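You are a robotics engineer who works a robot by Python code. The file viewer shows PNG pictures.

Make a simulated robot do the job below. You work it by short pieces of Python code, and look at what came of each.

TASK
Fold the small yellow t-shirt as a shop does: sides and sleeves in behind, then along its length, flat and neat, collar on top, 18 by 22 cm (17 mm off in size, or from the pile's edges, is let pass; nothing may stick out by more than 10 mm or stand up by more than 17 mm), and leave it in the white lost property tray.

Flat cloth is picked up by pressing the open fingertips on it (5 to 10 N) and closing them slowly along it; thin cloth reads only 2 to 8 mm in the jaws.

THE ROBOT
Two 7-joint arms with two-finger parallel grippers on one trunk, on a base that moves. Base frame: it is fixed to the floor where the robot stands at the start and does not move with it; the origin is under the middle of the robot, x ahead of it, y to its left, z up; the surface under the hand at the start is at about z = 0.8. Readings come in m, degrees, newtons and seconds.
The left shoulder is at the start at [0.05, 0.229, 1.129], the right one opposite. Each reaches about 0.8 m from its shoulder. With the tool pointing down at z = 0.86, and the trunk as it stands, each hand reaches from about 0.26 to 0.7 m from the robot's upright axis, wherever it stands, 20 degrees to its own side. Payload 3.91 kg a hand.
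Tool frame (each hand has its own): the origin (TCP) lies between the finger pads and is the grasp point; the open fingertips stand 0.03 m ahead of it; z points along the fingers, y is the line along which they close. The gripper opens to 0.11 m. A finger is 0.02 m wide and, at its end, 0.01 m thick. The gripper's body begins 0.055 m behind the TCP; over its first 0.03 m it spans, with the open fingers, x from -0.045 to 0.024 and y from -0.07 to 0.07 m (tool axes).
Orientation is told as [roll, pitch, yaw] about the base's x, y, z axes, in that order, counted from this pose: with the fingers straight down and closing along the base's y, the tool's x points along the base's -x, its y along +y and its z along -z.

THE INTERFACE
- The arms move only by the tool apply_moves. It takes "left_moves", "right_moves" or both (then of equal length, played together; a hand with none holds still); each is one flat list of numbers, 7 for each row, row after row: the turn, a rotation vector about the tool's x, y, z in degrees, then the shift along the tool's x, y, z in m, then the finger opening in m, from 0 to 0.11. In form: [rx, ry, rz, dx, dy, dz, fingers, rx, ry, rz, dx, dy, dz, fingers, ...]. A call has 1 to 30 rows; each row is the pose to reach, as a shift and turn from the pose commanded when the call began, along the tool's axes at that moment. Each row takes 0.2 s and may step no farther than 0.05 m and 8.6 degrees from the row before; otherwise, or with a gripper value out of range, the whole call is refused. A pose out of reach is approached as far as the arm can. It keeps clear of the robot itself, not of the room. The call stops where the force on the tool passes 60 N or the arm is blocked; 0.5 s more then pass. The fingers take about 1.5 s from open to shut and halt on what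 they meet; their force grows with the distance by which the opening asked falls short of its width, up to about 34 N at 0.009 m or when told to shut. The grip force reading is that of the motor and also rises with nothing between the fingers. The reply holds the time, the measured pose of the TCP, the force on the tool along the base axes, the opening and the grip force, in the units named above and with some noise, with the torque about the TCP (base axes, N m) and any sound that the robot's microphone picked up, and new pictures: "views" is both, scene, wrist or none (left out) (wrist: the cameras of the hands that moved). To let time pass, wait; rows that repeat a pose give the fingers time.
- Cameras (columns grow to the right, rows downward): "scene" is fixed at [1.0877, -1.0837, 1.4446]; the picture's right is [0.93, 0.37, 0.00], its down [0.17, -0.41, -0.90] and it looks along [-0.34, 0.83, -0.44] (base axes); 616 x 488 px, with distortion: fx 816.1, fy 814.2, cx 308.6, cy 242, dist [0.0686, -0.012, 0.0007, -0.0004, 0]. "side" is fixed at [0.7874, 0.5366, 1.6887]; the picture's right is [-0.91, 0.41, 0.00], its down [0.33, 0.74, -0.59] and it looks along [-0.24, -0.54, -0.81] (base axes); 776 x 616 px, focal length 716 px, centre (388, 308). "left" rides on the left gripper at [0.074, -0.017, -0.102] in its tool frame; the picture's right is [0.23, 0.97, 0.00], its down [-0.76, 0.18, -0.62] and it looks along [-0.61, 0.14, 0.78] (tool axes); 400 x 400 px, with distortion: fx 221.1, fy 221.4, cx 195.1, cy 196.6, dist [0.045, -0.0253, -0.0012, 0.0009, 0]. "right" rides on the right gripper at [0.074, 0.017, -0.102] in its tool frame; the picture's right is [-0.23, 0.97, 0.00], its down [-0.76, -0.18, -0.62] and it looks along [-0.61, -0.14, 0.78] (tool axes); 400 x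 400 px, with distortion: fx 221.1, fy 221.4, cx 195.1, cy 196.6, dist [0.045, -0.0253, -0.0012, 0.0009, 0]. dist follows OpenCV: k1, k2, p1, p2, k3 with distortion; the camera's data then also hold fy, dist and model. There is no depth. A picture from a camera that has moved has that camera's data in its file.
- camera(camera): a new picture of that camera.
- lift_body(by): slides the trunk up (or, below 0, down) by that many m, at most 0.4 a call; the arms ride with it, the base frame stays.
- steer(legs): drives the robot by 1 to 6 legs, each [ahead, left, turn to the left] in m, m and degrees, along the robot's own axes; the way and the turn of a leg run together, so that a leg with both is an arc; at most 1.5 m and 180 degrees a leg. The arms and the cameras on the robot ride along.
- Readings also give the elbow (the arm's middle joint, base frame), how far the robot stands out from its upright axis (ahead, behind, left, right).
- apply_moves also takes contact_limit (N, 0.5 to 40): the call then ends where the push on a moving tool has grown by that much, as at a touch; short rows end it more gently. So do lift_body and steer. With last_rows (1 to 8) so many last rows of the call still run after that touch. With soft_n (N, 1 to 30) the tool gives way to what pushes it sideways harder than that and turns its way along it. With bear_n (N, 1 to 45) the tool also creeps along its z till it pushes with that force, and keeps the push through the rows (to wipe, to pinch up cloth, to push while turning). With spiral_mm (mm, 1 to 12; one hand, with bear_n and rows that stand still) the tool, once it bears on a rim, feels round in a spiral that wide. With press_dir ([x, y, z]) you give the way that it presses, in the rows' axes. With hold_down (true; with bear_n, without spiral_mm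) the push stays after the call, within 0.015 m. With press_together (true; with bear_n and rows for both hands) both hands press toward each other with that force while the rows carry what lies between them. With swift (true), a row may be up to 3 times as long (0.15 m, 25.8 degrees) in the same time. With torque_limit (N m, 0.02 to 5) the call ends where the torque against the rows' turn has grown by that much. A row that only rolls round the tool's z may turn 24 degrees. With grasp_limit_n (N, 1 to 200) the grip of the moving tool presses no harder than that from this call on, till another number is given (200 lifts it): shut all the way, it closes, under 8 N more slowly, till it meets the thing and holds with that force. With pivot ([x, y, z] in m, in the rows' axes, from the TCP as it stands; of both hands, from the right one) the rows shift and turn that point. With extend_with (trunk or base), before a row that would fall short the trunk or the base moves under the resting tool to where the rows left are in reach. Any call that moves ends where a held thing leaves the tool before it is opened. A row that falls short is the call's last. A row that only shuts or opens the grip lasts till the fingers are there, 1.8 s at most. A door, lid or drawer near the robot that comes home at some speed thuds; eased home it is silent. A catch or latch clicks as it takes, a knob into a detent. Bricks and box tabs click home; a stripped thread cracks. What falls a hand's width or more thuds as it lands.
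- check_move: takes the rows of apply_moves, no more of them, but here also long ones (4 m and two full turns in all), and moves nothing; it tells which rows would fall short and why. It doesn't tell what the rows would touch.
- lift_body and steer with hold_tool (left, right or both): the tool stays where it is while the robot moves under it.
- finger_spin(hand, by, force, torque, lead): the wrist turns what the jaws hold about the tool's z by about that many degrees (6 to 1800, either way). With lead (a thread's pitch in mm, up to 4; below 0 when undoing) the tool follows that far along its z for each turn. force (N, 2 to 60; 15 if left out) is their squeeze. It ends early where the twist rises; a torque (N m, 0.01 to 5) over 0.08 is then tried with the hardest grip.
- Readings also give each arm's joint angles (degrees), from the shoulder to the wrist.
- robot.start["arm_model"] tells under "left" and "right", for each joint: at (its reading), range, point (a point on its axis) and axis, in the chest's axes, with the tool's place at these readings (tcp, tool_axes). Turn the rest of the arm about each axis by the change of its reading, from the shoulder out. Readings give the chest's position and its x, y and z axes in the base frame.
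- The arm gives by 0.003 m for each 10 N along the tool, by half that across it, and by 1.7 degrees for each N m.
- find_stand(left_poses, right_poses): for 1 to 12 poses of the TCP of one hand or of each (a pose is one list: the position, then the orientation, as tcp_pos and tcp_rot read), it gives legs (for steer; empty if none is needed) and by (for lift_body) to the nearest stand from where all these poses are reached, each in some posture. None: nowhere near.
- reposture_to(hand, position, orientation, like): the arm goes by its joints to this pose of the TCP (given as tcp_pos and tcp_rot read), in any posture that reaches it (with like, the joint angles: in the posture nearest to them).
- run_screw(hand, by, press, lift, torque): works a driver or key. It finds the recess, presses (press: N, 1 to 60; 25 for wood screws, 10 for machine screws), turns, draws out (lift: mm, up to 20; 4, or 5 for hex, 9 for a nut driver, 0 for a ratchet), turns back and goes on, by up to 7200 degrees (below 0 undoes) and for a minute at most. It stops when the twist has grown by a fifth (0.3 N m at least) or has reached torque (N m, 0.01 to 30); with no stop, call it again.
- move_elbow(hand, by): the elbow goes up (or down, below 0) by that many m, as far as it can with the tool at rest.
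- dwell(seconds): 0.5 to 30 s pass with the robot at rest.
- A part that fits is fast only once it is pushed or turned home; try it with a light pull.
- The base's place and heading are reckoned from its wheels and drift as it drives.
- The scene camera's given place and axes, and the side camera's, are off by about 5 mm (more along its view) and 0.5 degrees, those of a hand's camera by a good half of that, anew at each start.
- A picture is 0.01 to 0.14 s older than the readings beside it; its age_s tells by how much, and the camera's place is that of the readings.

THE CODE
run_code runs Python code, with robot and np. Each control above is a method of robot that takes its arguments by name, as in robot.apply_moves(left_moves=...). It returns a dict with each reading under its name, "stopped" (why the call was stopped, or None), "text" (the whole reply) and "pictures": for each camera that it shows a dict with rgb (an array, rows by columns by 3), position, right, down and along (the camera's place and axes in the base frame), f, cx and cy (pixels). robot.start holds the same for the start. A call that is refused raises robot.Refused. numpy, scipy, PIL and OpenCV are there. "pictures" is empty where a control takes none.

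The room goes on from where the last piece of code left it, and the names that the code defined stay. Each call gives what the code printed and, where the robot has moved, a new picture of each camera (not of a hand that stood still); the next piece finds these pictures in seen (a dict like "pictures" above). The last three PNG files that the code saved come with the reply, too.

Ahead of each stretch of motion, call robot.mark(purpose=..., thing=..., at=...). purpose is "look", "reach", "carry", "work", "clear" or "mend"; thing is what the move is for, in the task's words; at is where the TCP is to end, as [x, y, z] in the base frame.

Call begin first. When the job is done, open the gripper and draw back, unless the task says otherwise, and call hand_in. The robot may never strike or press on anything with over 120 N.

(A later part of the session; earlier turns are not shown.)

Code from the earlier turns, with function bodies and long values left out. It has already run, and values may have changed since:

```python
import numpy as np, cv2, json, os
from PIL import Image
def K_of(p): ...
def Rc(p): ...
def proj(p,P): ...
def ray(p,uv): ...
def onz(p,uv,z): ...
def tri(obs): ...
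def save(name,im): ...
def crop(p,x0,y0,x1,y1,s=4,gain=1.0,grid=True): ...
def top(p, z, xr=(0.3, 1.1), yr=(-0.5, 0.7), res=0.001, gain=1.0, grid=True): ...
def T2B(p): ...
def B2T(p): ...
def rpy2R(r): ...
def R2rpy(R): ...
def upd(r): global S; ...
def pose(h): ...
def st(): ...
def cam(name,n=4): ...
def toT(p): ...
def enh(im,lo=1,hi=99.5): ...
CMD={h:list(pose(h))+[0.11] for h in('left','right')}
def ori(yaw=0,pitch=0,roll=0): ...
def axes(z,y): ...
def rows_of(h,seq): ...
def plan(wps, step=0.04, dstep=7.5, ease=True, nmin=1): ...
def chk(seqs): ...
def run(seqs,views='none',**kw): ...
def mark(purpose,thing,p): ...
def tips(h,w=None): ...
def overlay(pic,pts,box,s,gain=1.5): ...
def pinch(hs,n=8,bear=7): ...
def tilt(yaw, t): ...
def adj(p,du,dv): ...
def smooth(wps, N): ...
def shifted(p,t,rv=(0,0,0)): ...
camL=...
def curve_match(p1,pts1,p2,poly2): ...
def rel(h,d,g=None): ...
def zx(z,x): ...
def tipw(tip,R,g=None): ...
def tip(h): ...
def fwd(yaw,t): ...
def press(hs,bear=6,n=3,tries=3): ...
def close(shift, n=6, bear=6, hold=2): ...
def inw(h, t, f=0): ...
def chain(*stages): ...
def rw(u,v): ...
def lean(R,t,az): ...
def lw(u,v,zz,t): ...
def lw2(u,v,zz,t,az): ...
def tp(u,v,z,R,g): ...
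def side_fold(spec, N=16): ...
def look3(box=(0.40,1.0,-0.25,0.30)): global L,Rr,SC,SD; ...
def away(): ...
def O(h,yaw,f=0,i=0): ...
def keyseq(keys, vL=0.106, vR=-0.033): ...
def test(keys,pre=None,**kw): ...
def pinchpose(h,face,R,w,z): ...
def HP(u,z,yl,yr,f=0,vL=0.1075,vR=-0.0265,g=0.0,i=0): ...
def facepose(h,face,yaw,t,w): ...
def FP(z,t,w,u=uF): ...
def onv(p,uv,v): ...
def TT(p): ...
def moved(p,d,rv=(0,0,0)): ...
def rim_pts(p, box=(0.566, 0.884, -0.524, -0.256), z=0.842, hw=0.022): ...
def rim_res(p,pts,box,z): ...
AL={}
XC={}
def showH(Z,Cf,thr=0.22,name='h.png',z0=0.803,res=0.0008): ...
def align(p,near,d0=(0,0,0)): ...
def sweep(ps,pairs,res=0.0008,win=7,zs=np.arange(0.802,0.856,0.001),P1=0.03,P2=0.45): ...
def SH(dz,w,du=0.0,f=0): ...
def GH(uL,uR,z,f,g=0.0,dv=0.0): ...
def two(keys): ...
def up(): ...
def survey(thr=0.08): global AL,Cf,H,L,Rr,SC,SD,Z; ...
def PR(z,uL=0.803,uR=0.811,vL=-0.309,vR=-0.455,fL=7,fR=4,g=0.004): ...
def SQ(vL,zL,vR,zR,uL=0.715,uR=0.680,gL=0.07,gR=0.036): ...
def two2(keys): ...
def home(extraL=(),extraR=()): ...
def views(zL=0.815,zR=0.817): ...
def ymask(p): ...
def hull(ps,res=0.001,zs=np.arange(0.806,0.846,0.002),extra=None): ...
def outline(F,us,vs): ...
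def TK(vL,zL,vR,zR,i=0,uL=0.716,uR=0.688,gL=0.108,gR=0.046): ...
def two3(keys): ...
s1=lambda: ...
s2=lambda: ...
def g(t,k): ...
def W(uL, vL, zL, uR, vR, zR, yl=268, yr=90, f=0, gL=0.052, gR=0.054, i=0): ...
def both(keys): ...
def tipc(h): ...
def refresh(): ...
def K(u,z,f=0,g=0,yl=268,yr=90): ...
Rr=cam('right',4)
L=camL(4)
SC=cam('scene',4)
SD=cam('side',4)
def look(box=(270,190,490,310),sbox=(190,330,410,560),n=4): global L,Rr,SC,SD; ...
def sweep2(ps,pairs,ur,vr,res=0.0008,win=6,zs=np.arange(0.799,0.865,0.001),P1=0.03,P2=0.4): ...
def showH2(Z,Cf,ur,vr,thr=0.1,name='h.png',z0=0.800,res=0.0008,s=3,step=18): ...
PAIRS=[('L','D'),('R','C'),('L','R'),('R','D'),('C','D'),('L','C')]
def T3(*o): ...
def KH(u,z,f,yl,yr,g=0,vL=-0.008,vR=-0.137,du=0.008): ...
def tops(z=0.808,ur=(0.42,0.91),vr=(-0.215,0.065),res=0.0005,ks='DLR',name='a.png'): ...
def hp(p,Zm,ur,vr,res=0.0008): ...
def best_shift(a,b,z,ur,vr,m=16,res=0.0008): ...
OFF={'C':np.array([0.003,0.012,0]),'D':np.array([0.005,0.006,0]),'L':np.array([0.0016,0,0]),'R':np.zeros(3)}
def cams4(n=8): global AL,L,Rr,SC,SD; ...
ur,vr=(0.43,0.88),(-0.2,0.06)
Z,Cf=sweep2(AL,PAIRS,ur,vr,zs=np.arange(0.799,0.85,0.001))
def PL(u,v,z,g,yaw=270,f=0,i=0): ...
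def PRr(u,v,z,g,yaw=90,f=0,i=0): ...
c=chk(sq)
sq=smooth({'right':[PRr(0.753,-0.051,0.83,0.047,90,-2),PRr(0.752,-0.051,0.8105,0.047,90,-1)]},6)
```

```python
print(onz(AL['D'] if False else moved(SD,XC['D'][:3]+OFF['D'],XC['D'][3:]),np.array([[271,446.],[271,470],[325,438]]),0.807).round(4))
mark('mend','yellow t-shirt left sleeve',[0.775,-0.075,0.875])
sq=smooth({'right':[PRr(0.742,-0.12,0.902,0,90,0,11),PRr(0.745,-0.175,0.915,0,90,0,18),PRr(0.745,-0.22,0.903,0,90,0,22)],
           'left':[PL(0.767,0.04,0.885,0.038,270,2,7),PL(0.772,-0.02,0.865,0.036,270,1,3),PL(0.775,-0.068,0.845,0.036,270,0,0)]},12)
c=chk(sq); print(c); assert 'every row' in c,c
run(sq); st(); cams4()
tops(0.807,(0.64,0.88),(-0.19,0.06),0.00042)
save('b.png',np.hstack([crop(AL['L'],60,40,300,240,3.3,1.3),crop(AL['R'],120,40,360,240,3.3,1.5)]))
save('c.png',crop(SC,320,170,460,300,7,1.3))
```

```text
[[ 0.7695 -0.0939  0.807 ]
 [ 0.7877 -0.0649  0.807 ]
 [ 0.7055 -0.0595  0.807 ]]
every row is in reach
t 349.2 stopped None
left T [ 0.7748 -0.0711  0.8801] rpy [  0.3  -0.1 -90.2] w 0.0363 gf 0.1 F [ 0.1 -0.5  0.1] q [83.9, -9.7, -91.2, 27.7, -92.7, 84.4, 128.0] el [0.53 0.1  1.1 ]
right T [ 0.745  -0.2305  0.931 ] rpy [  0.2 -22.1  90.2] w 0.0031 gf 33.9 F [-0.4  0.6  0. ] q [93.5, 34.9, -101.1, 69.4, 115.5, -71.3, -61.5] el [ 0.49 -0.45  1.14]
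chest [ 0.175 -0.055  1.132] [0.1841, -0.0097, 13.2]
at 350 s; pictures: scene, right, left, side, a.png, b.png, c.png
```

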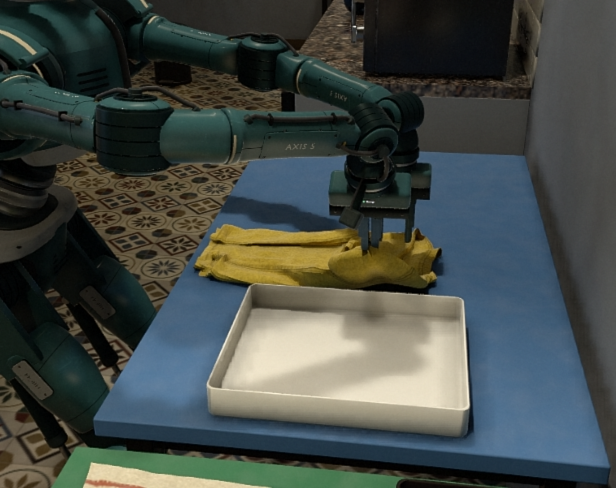

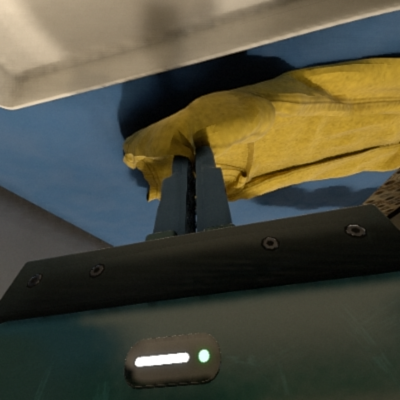

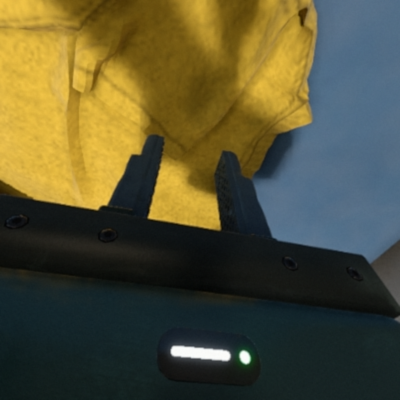

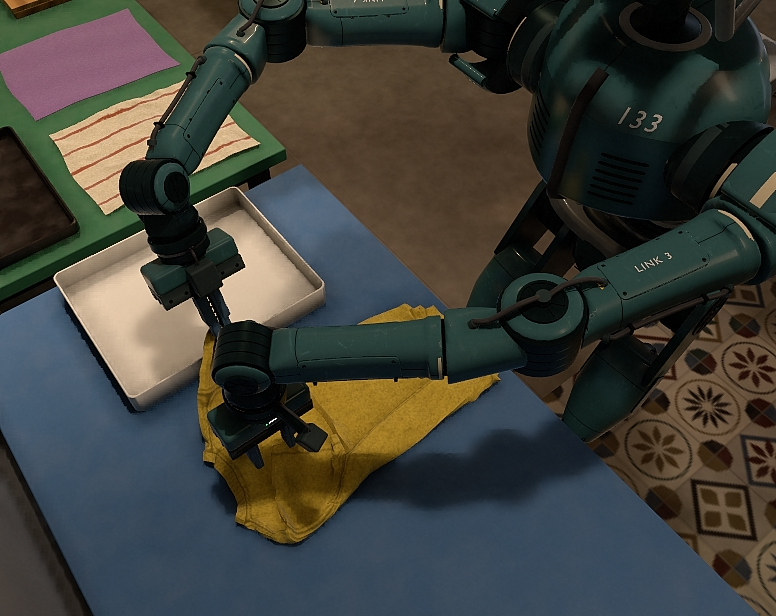

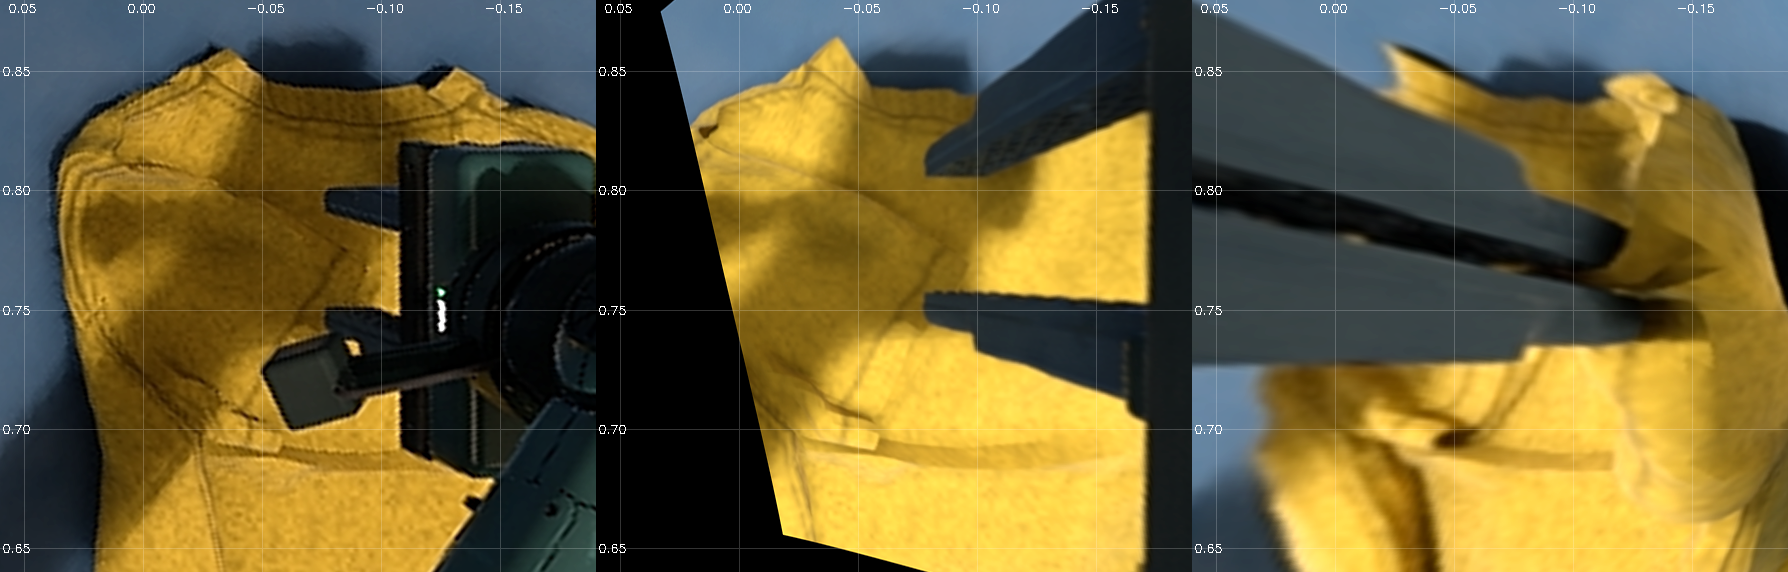

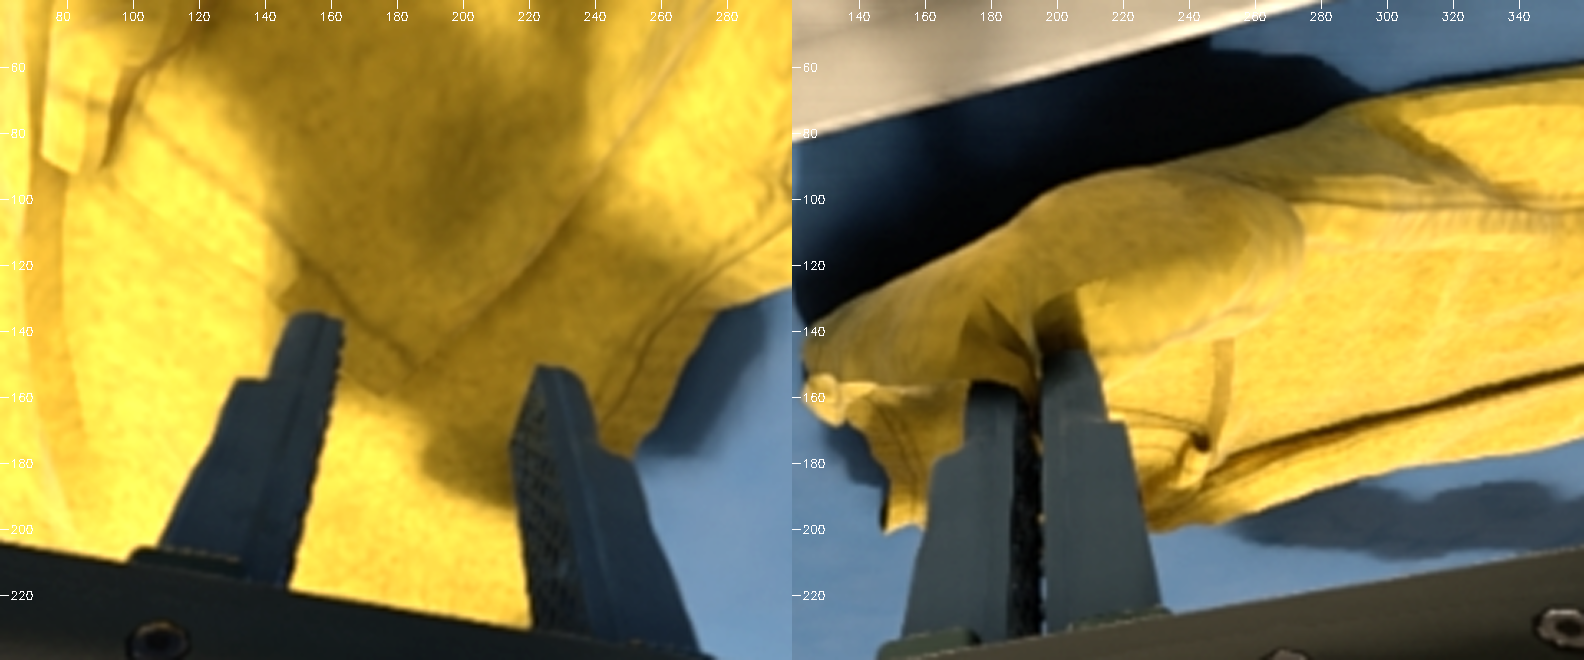

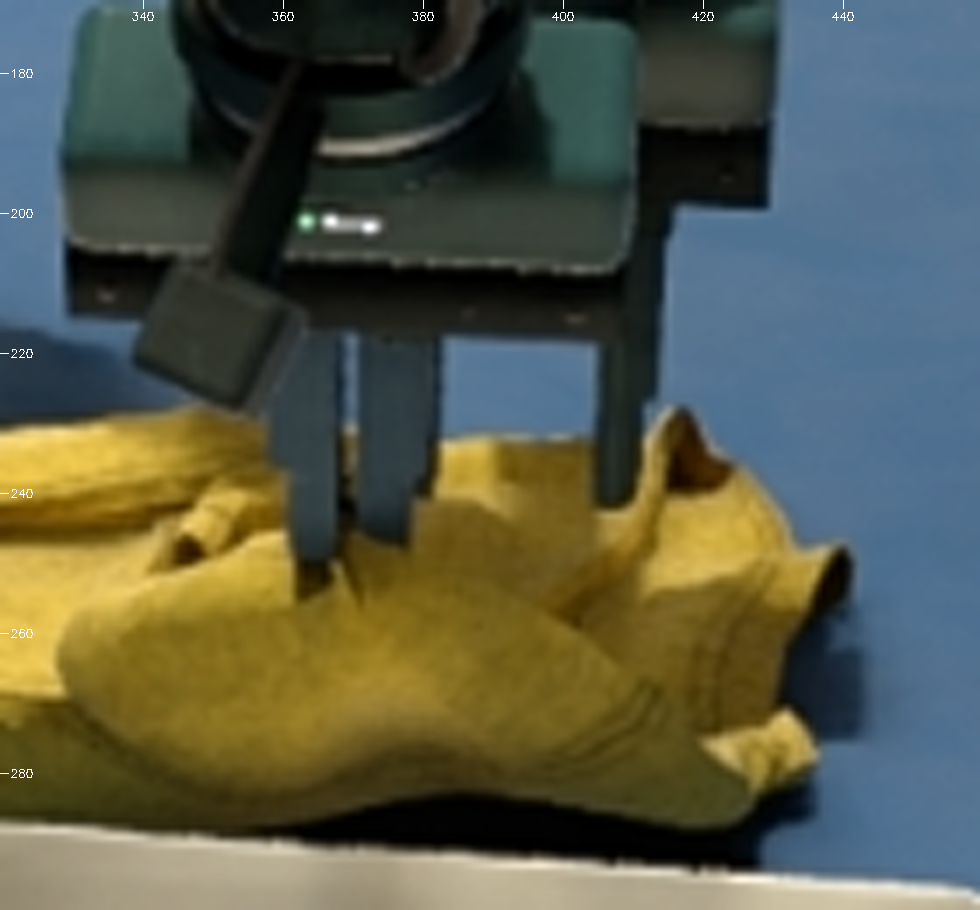

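```python
mark('mend','yellow t-shirt left sleeve',[0.765,-0.075,0.84])
run(smooth({'left':[PL(0.779,-0.072,0.82,0.038),PL(0.779,-0.072,0.8038,0.038)]},6)); st()
sq={'left':[PL(0.762+0.017*s,-0.072,0.8038,0.038*s) for s in (0.8,0.6,0.4,0.2,0,0,0)]}
run(sq); st()
run(smooth({'left':[PL(0.764,-0.075,0.815,0),PL(0.768,-0.082,0.826,0,270,0,2)]},4)); st()
look((320,170,470,300),(180,380,380,560))
```

```text
t 352.6 stopped None
left T [ 0.7766 -0.0744  0.8395] rpy [  0.2   0.2 -89.9] w 0.0363 gf 0.1 F [ 0.2 -0.8  1.2] q [77.2, -21.3, -46.1, 6.0, -139.5, 82.6, 116.4] el [0.51 0.04 1.08]
right T [ 0.7449 -0.2304  0.9309] rpy [  0.2 -22.1  90.1] w 0.0031 gf 33.9 F [-0.6  0.2 -0.2] q [93.5, 34.9, -101.1, 69.4, 115.4, -71.3, -61.4] el [ 0.49 -0.45  1.14]
chest [ 0.175 -0.055  1.132] [0.1841, -0.0097, 13.2]
t 354.1 stopped None
left T [ 0.762  -0.075   0.8398] rpy [  0.3   0.2 -89.9] w 0.0031 gf 24.5 F [ 0.7 -0.3  1.9] q [68.8, -12.2, -51.8, 31.4, -137.0, 91.6, 126.1] el [0.51 0.09 1.03]
right T [ 0.7448 -0.2304  0.931 ] rpy [  0.2 -22.1  90.1] w 0.0031 gf 33.9 F [-0.5  0.3 -0.3] q [93.4, 34.9, -101.1, 69.4, 115.4, -71.3, -61.4] el [ 0.49 -0.45  1.14]
chest [ 0.175 -0.055  1.132] [0.1841, -0.0097, 13.2]
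t 355.3 stopped None
left T [ 0.7677 -0.0842  0.8618] rpy [  0.1  -2.1 -90. ] w 0.0031 gf 23.6 F [0.  0.  0.4] q [71.8, -13.5, -50.2, 28.6, -135.2, 91.6, 124.9] el [0.51 0.08 1.05]
right T [ 0.745  -0.2303  0.9311] rpy [  0.2 -22.1  90.1] w 0.0031 gf 33.9 F [-0.5  0.3 -0.3] q [93.5, 34.9, -101.1, 69.4, 115.4, -71.3, -61.4] el [ 0.49 -0.45  1.14]
chest [ 0.175 -0.055  1.132] [0.1841, -0.0097, 13.2]
at 355 s; pictures: scene, left, side, a.png, b.png
```

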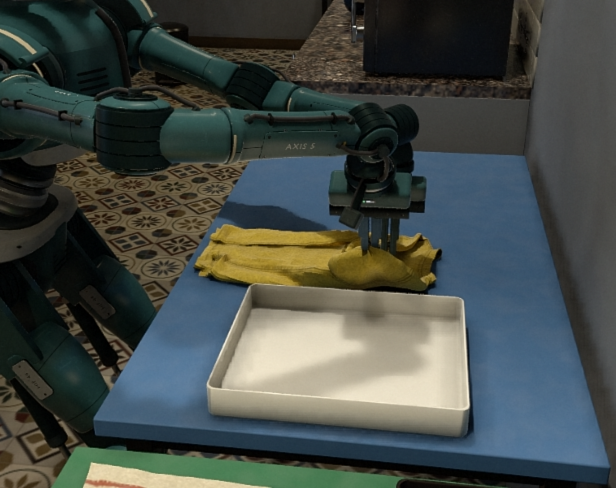

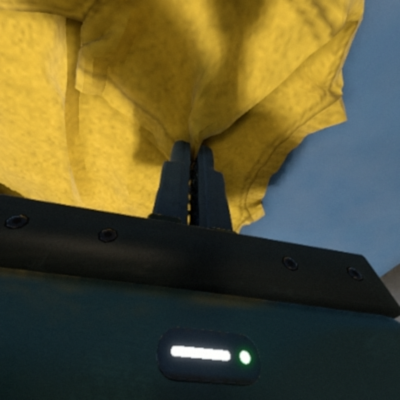

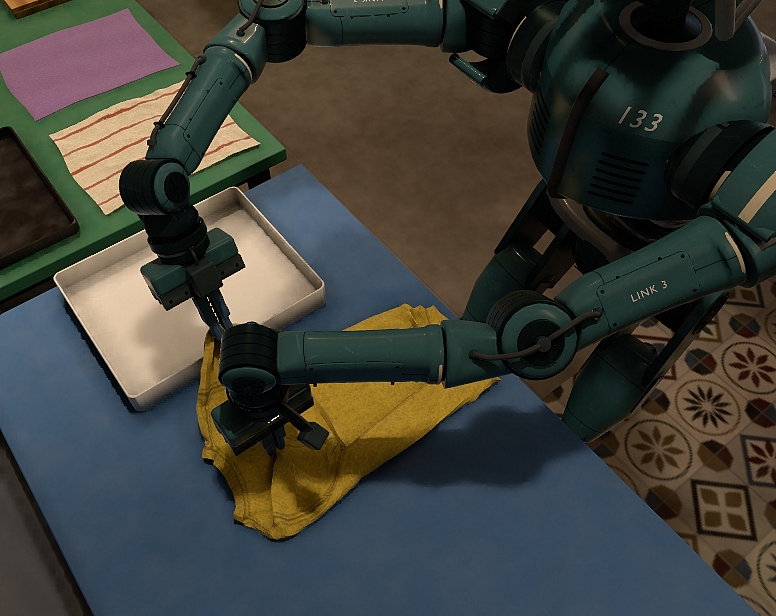

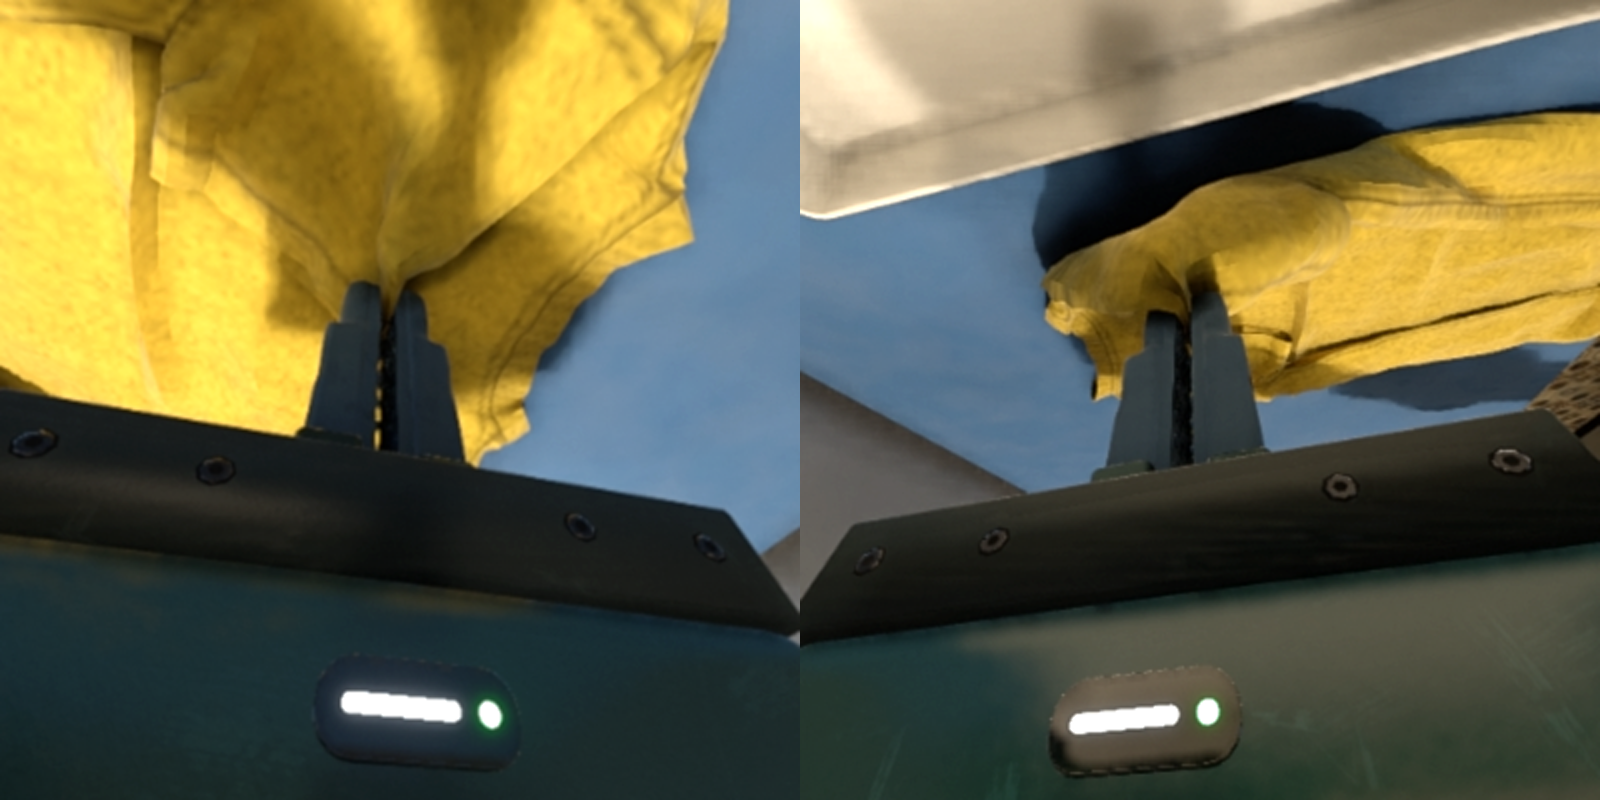

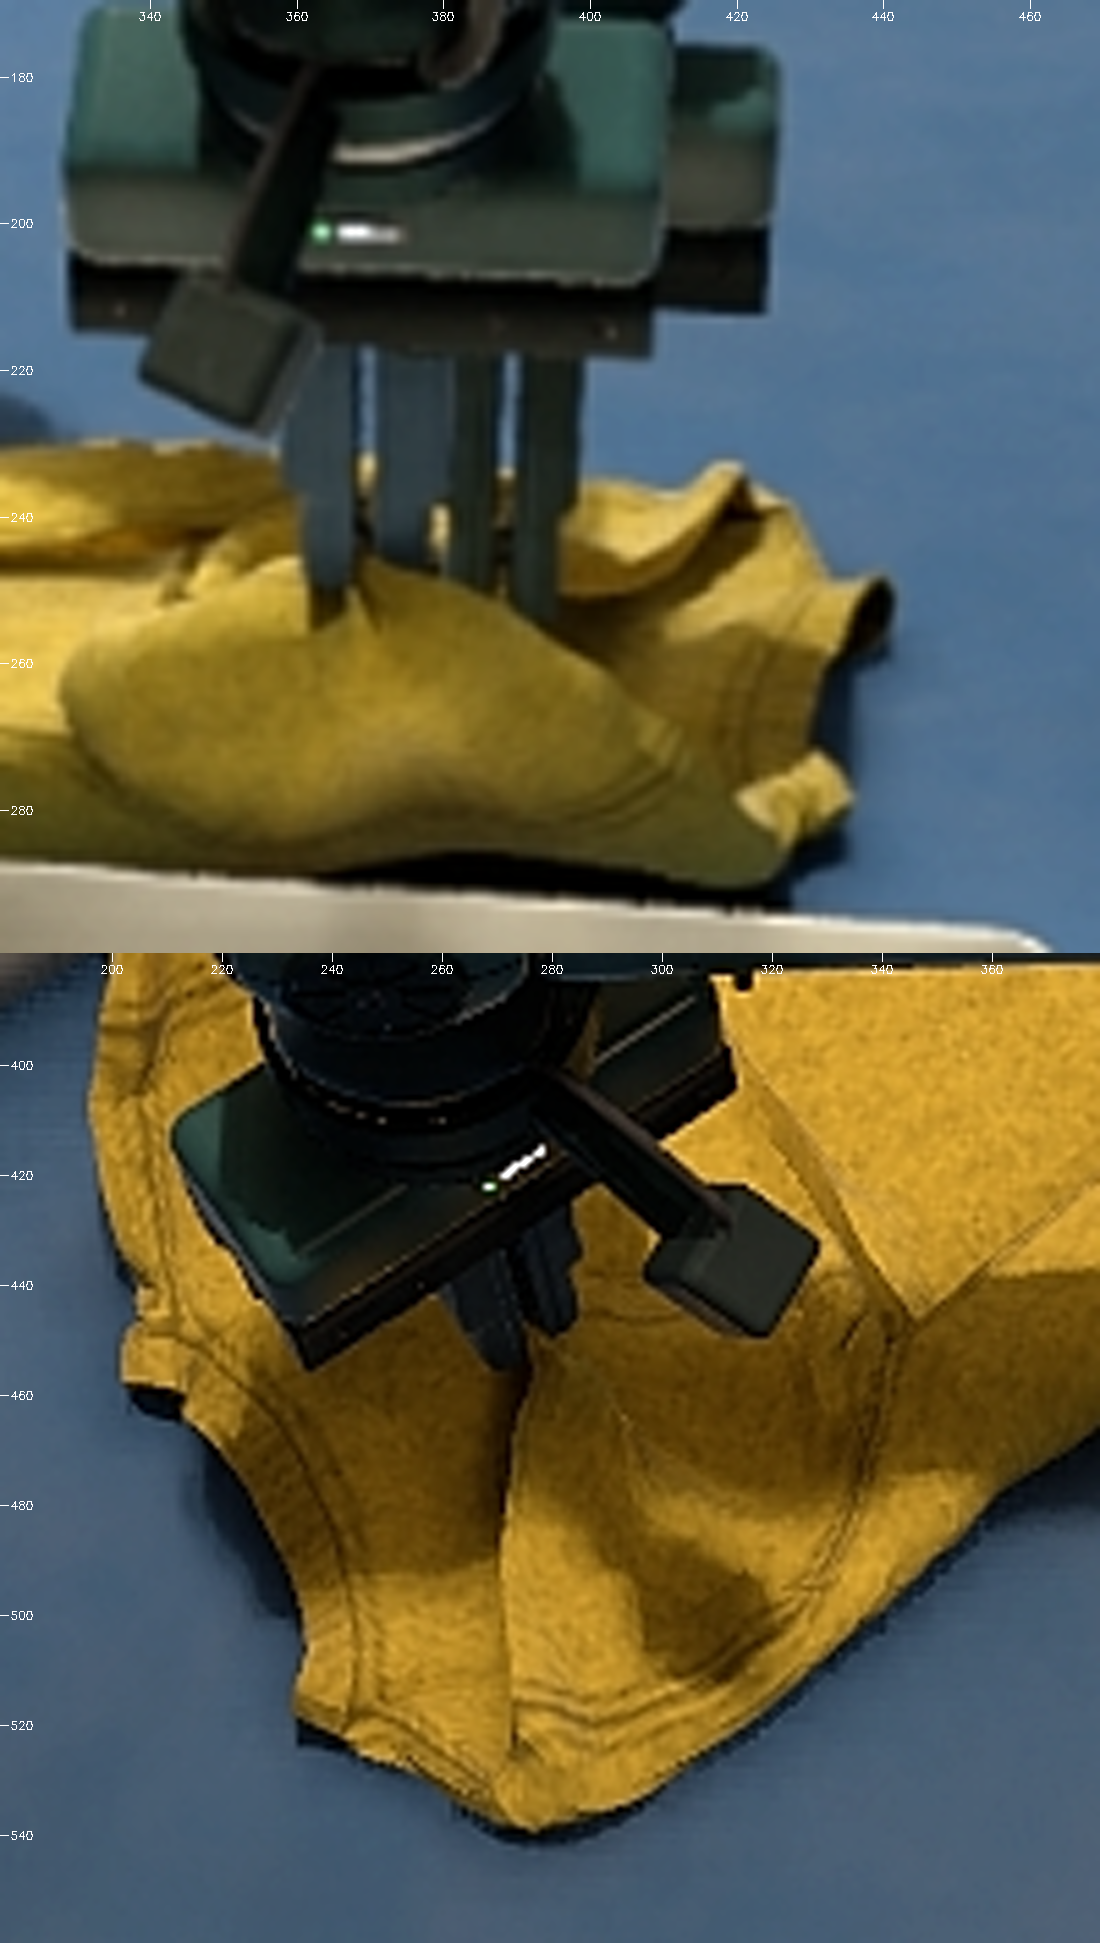

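```python
mark('mend','yellow t-shirt left sleeve',[0.772,-0.115,0.85])
sq=smooth({'left':[PL(0.771,-0.098,0.825,0,270,3,7),PL(0.773,-0.114,0.818,0,270,5,11)]},7)
c=chk(sq); print(c); assert 'every row' in c,c
run(sq); st(); cams4()
tops(0.807,(0.44,0.88),(-0.21,0.06),0.0005,'DL')
save('b.png',np.hstack([crop(AL['L'],40,0,360,240,2.6,1.2),crop(AL['R'],100,0,400,240,2.6,1.4)]))
```

```text
every row is in reach
t 357.2 stopped None
left T [ 0.7703 -0.1113  0.8527] rpy [  5.2 -10.8 -90.9] w 0.0031 gf 24.1 F [ 0.1 -0.4  0.3] q [66.5, -10.6, -48.8, 38.2, -134.4, 85.0, 127.5] el [0.51 0.1  1.02]
right T [ 0.745  -0.2303  0.9311] rpy [  0.2 -22.1  90.1] w 0.0031 gf 34.2 F [-0.6  0.5 -0.3] q [93.4, 34.9, -101.1, 69.4, 115.4, -71.3, -61.4] el [ 0.49 -0.45  1.14]
chest [ 0.175 -0.055  1.132] [0.1841, -0.0097, 13.2]
at 357 s; pictures: scene, left, side, a.png, b.png
```

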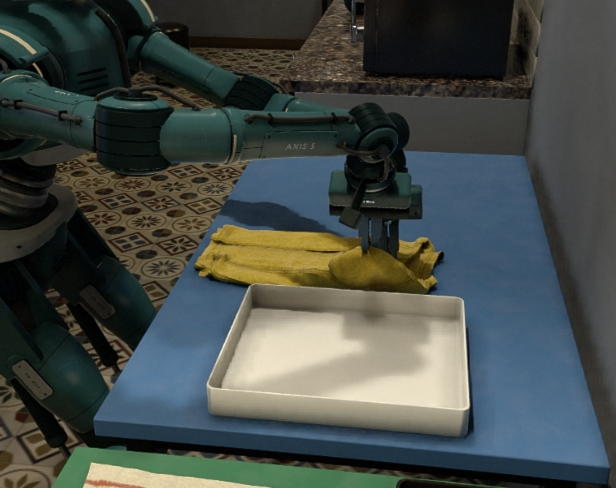

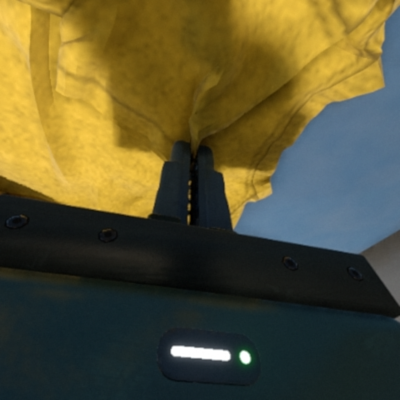

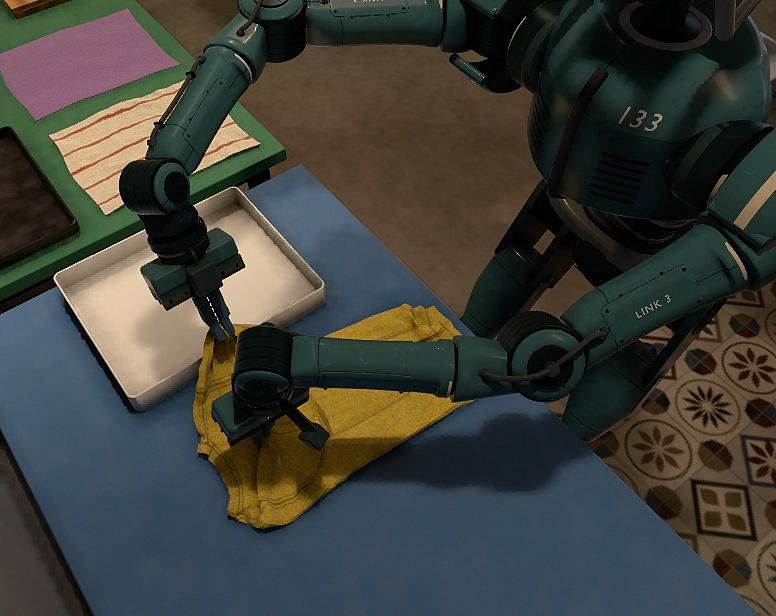

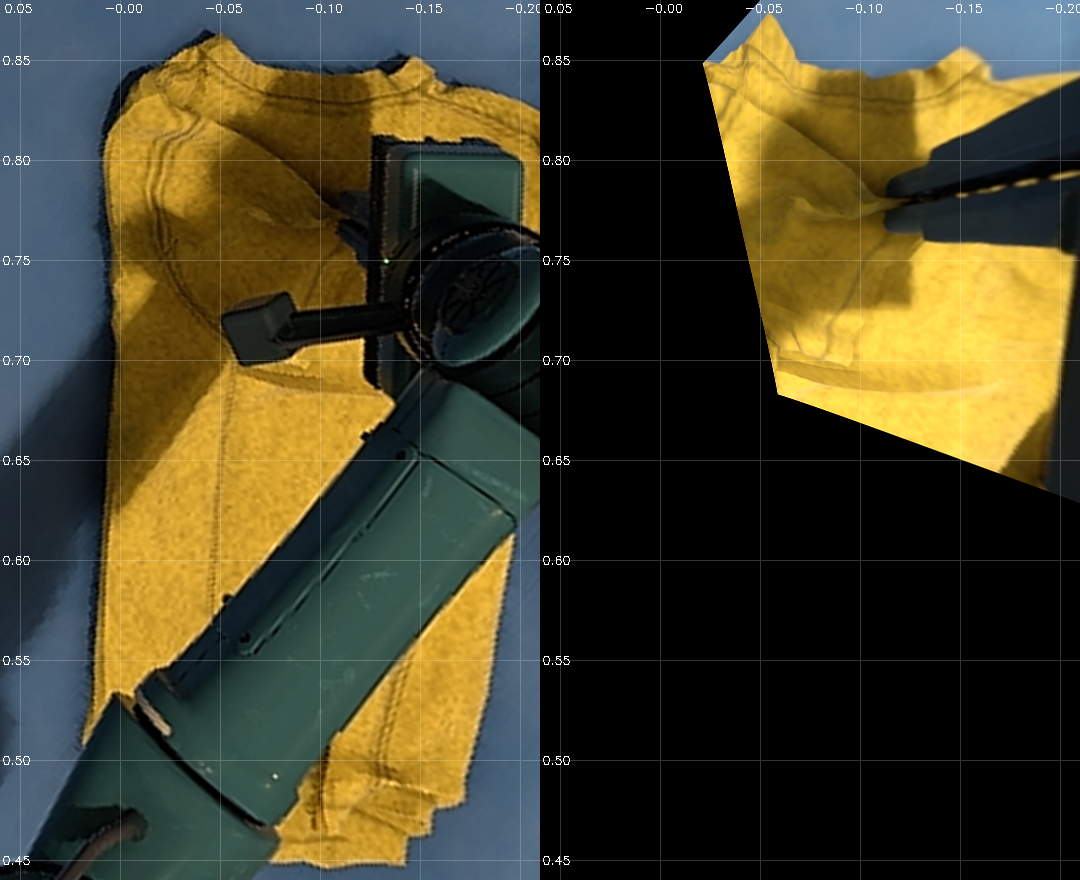

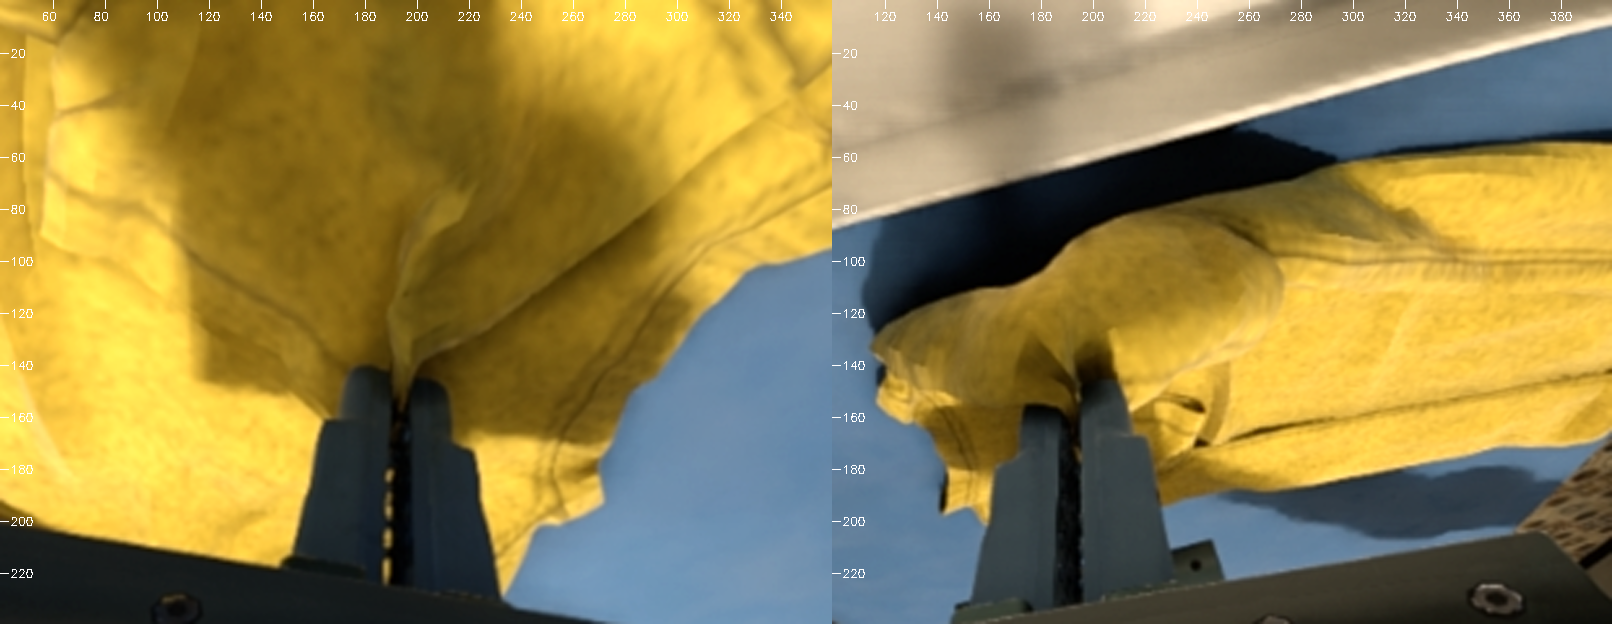

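```python
mark('mend','yellow t-shirt left sleeve',[0.772,-0.137,0.85])
sq=smooth({'left':[PL(0.774,-0.108,0.868,0,270,6,13),PL(0.775,-0.126,0.872,0,270,7,15),PL(0.775,-0.137,0.845,0,270,7,16),PL(0.774,-0.140,0.820,0,270,7,16)],
           'right':[PRr(0.745,-0.226,0.903,0,90,0,23),PRr(0.745,-0.232,0.903,0,90,0,24),PRr(0.745,-0.236,0.903,0,90,0,24),PRr(0.745,-0.238,0.903,0,90,0,24)]},12)
c=chk(sq); print(c); assert 'every row' in c,c
run(sq); st(); cams4()
tops(0.807,(0.44,0.88),(-0.23,0.06),0.0005,'DL')
save('b.png',np.hstack([crop(AL['L'],40,0,360,240,2.6,1.2),crop(AL['R'],100,0,400,240,2.6,1.4)]))
```

```text
every row is in reach
t 359.8 stopped None
left T [ 0.7707 -0.1346  0.8542] rpy [  7.2 -15.7 -91.9] w 0.0031 gf 24.0 F [-0.1 -0.6  0.2] q [65.8, -11.5, -48.4, 38.5, -132.7, 80.6, 127.4] el [0.51 0.09 1.02]
right T [ 0.7446 -0.2496  0.9301] rpy [  0.1 -24.   90.2] w 0.0031 gf 34.0 F [-0.5  0.5 -0.2] q [92.3, 37.5, -99.6, 68.9, 116.5, -71.7, -64.7] el [ 0.48 -0.46  1.14]
chest [ 0.175 -0.055  1.132] [0.1841, -0.0097, 13.2]
at 361 s; pictures: scene, right, left, side, a.png, b.png
```

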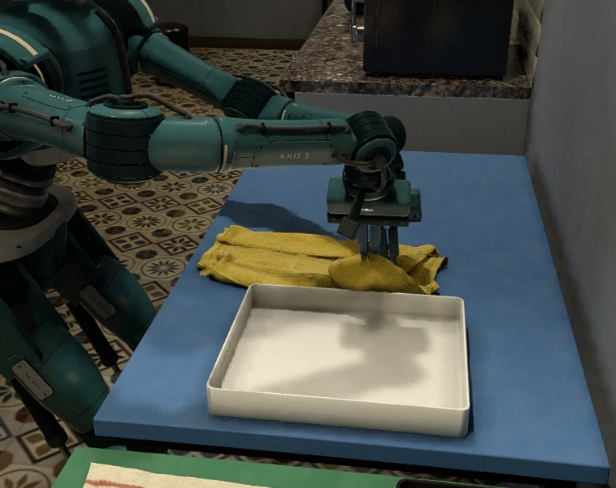

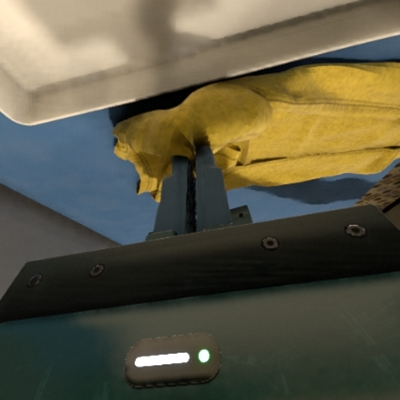

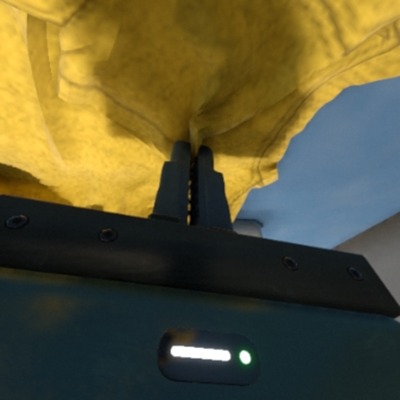

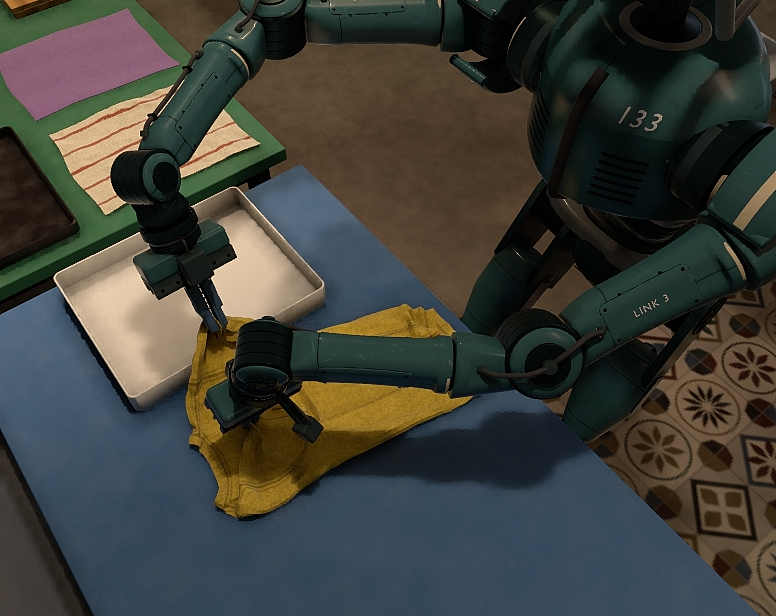

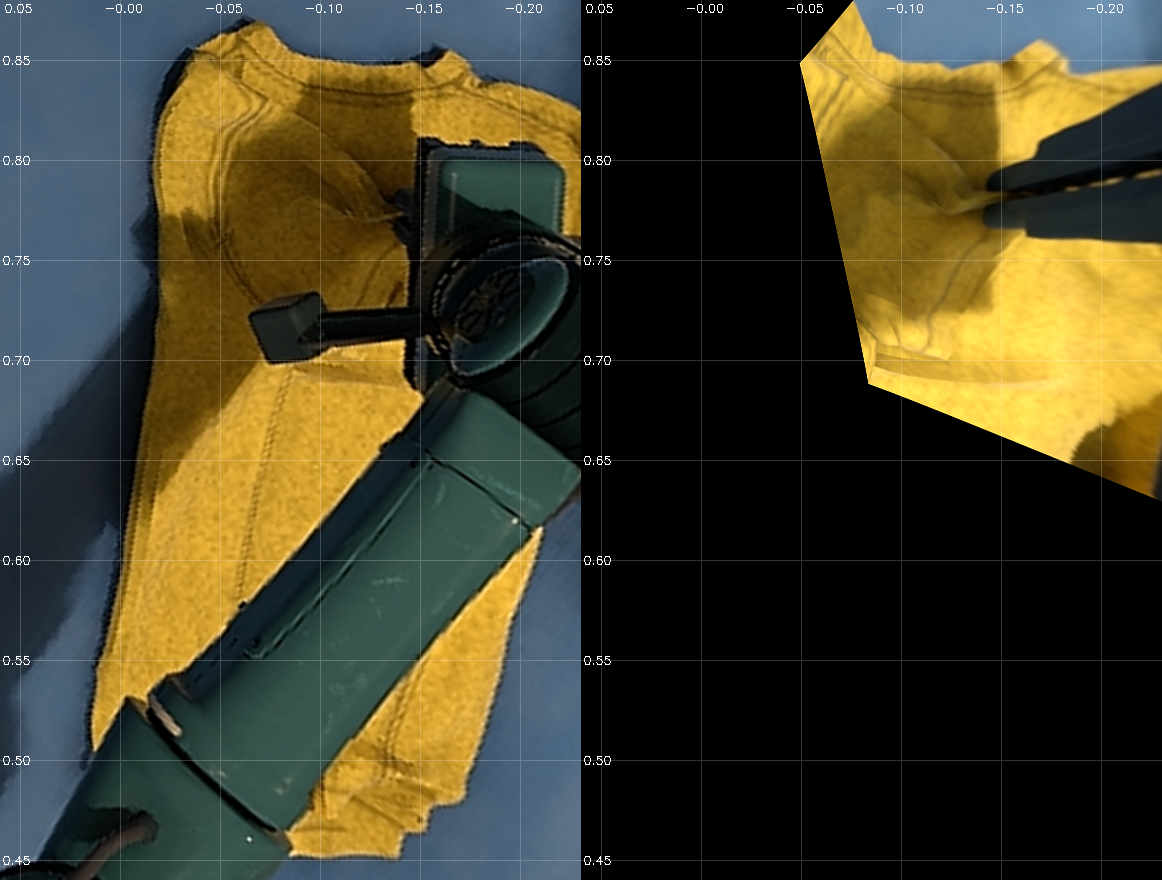

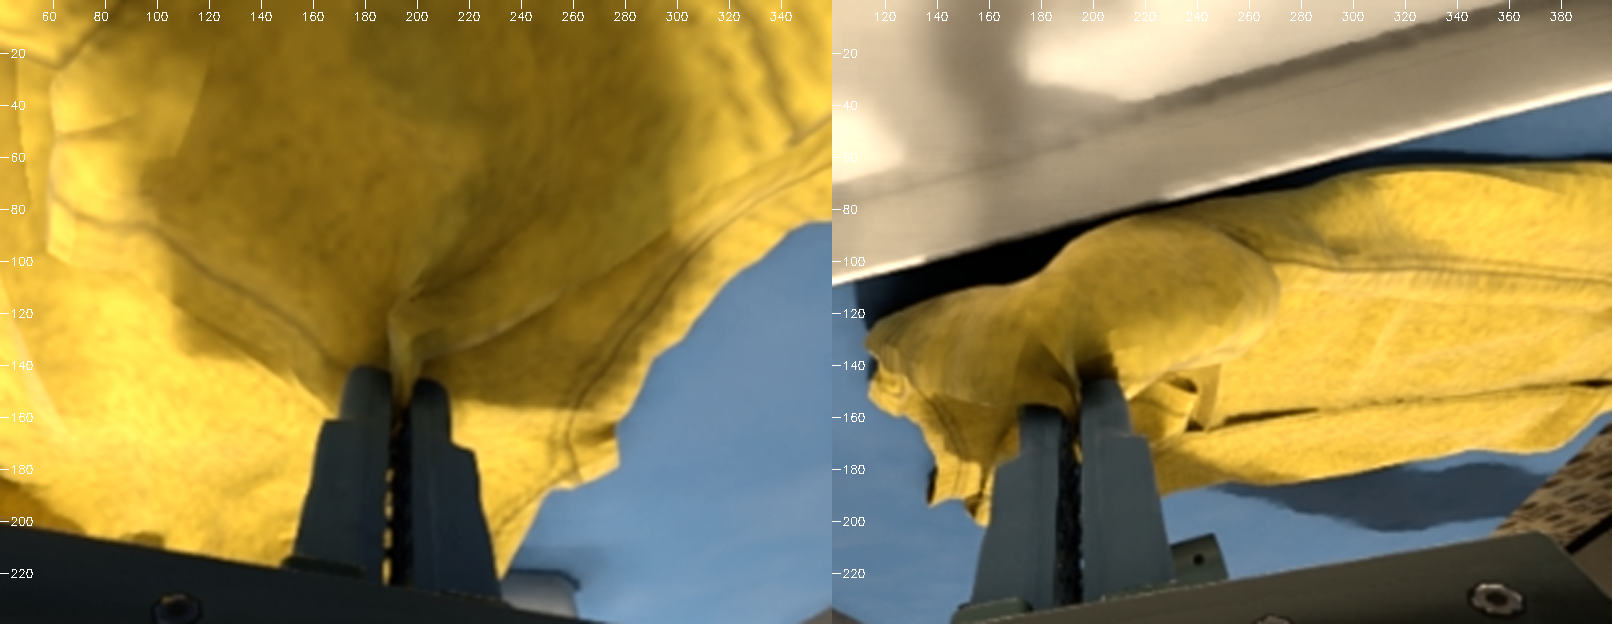

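```python
mark('mend','yellow t-shirt right sleeve',[0.755,-0.06,0.86])
sq1=smooth({'left':[PL(0.778,-0.142,0.814,0.018,270,7,16),PL(0.782,-0.142,0.822,0.028,270,7,16),PL(0.778,-0.125,0.862,0.03,270,6,14),PL(0.73,-0.03,0.90,0.03,268,3,8)],
            'right':[tuple(CMD['right'])]*3+[PRr(0.747,-0.222,0.91,0,90,0,22)]},11)
def s2(): return smooth({'left':[PL(0.66,0.03,0.905,0.035,263,0,4),PL(0.59,0.06,0.905,0.04,258,-2,2),PL(0.55,0.07,0.90,0.04,256,-3,0),PL(0.545,0.07,0.90,0.04,255,-3,0)],
                         'right':[PRr(0.75,-0.17,0.92,0,90,0,16),PRr(0.752,-0.115,0.902,0,90,1,9),PRr(0.754,-0.075,0.865,0,90,2,4),PRr(0.755,-0.056,0.83,0,90,3,3)]},13)
sq=chain(lambda:sq1,s2)
c=chk(sq); print(c); assert 'every row' in c,c
run(sq); st(); cams4()
tops(0.808,(0.44,0.88),(-0.23,0.06),0.0005,'DLR')
save('b.png',crop(SC,190,190,480,310,5,1.3))
```

```text
every row is in reach
t 366.2 stopped None
left T [0.5471 0.067  0.9357] rpy [  -2.7   -0.6 -104.7] w 0.0406 gf 0.1 F [ 0.2 -0.6  0.2] q [74.9, 38.9, -73.9, 118.7, -94.6, 101.8, 153.8] el [0.48 0.35 1.07]
right T [ 0.7537 -0.0574  0.8598] rpy [-2.8 -3.1 90.4] w 0.0031 gf 33.8 F [-0.7  0.3 -0.3] q [90.5, -0.3, -111.2, 49.5, 104.6, -70.2, -43.2] el [ 0.53 -0.27  1.13]
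chest [ 0.175 -0.055  1.13 ] [0.1841, -0.0097, 13.2]
at 367 s; pictures: scene, right, left, side, a.png, b.png
```

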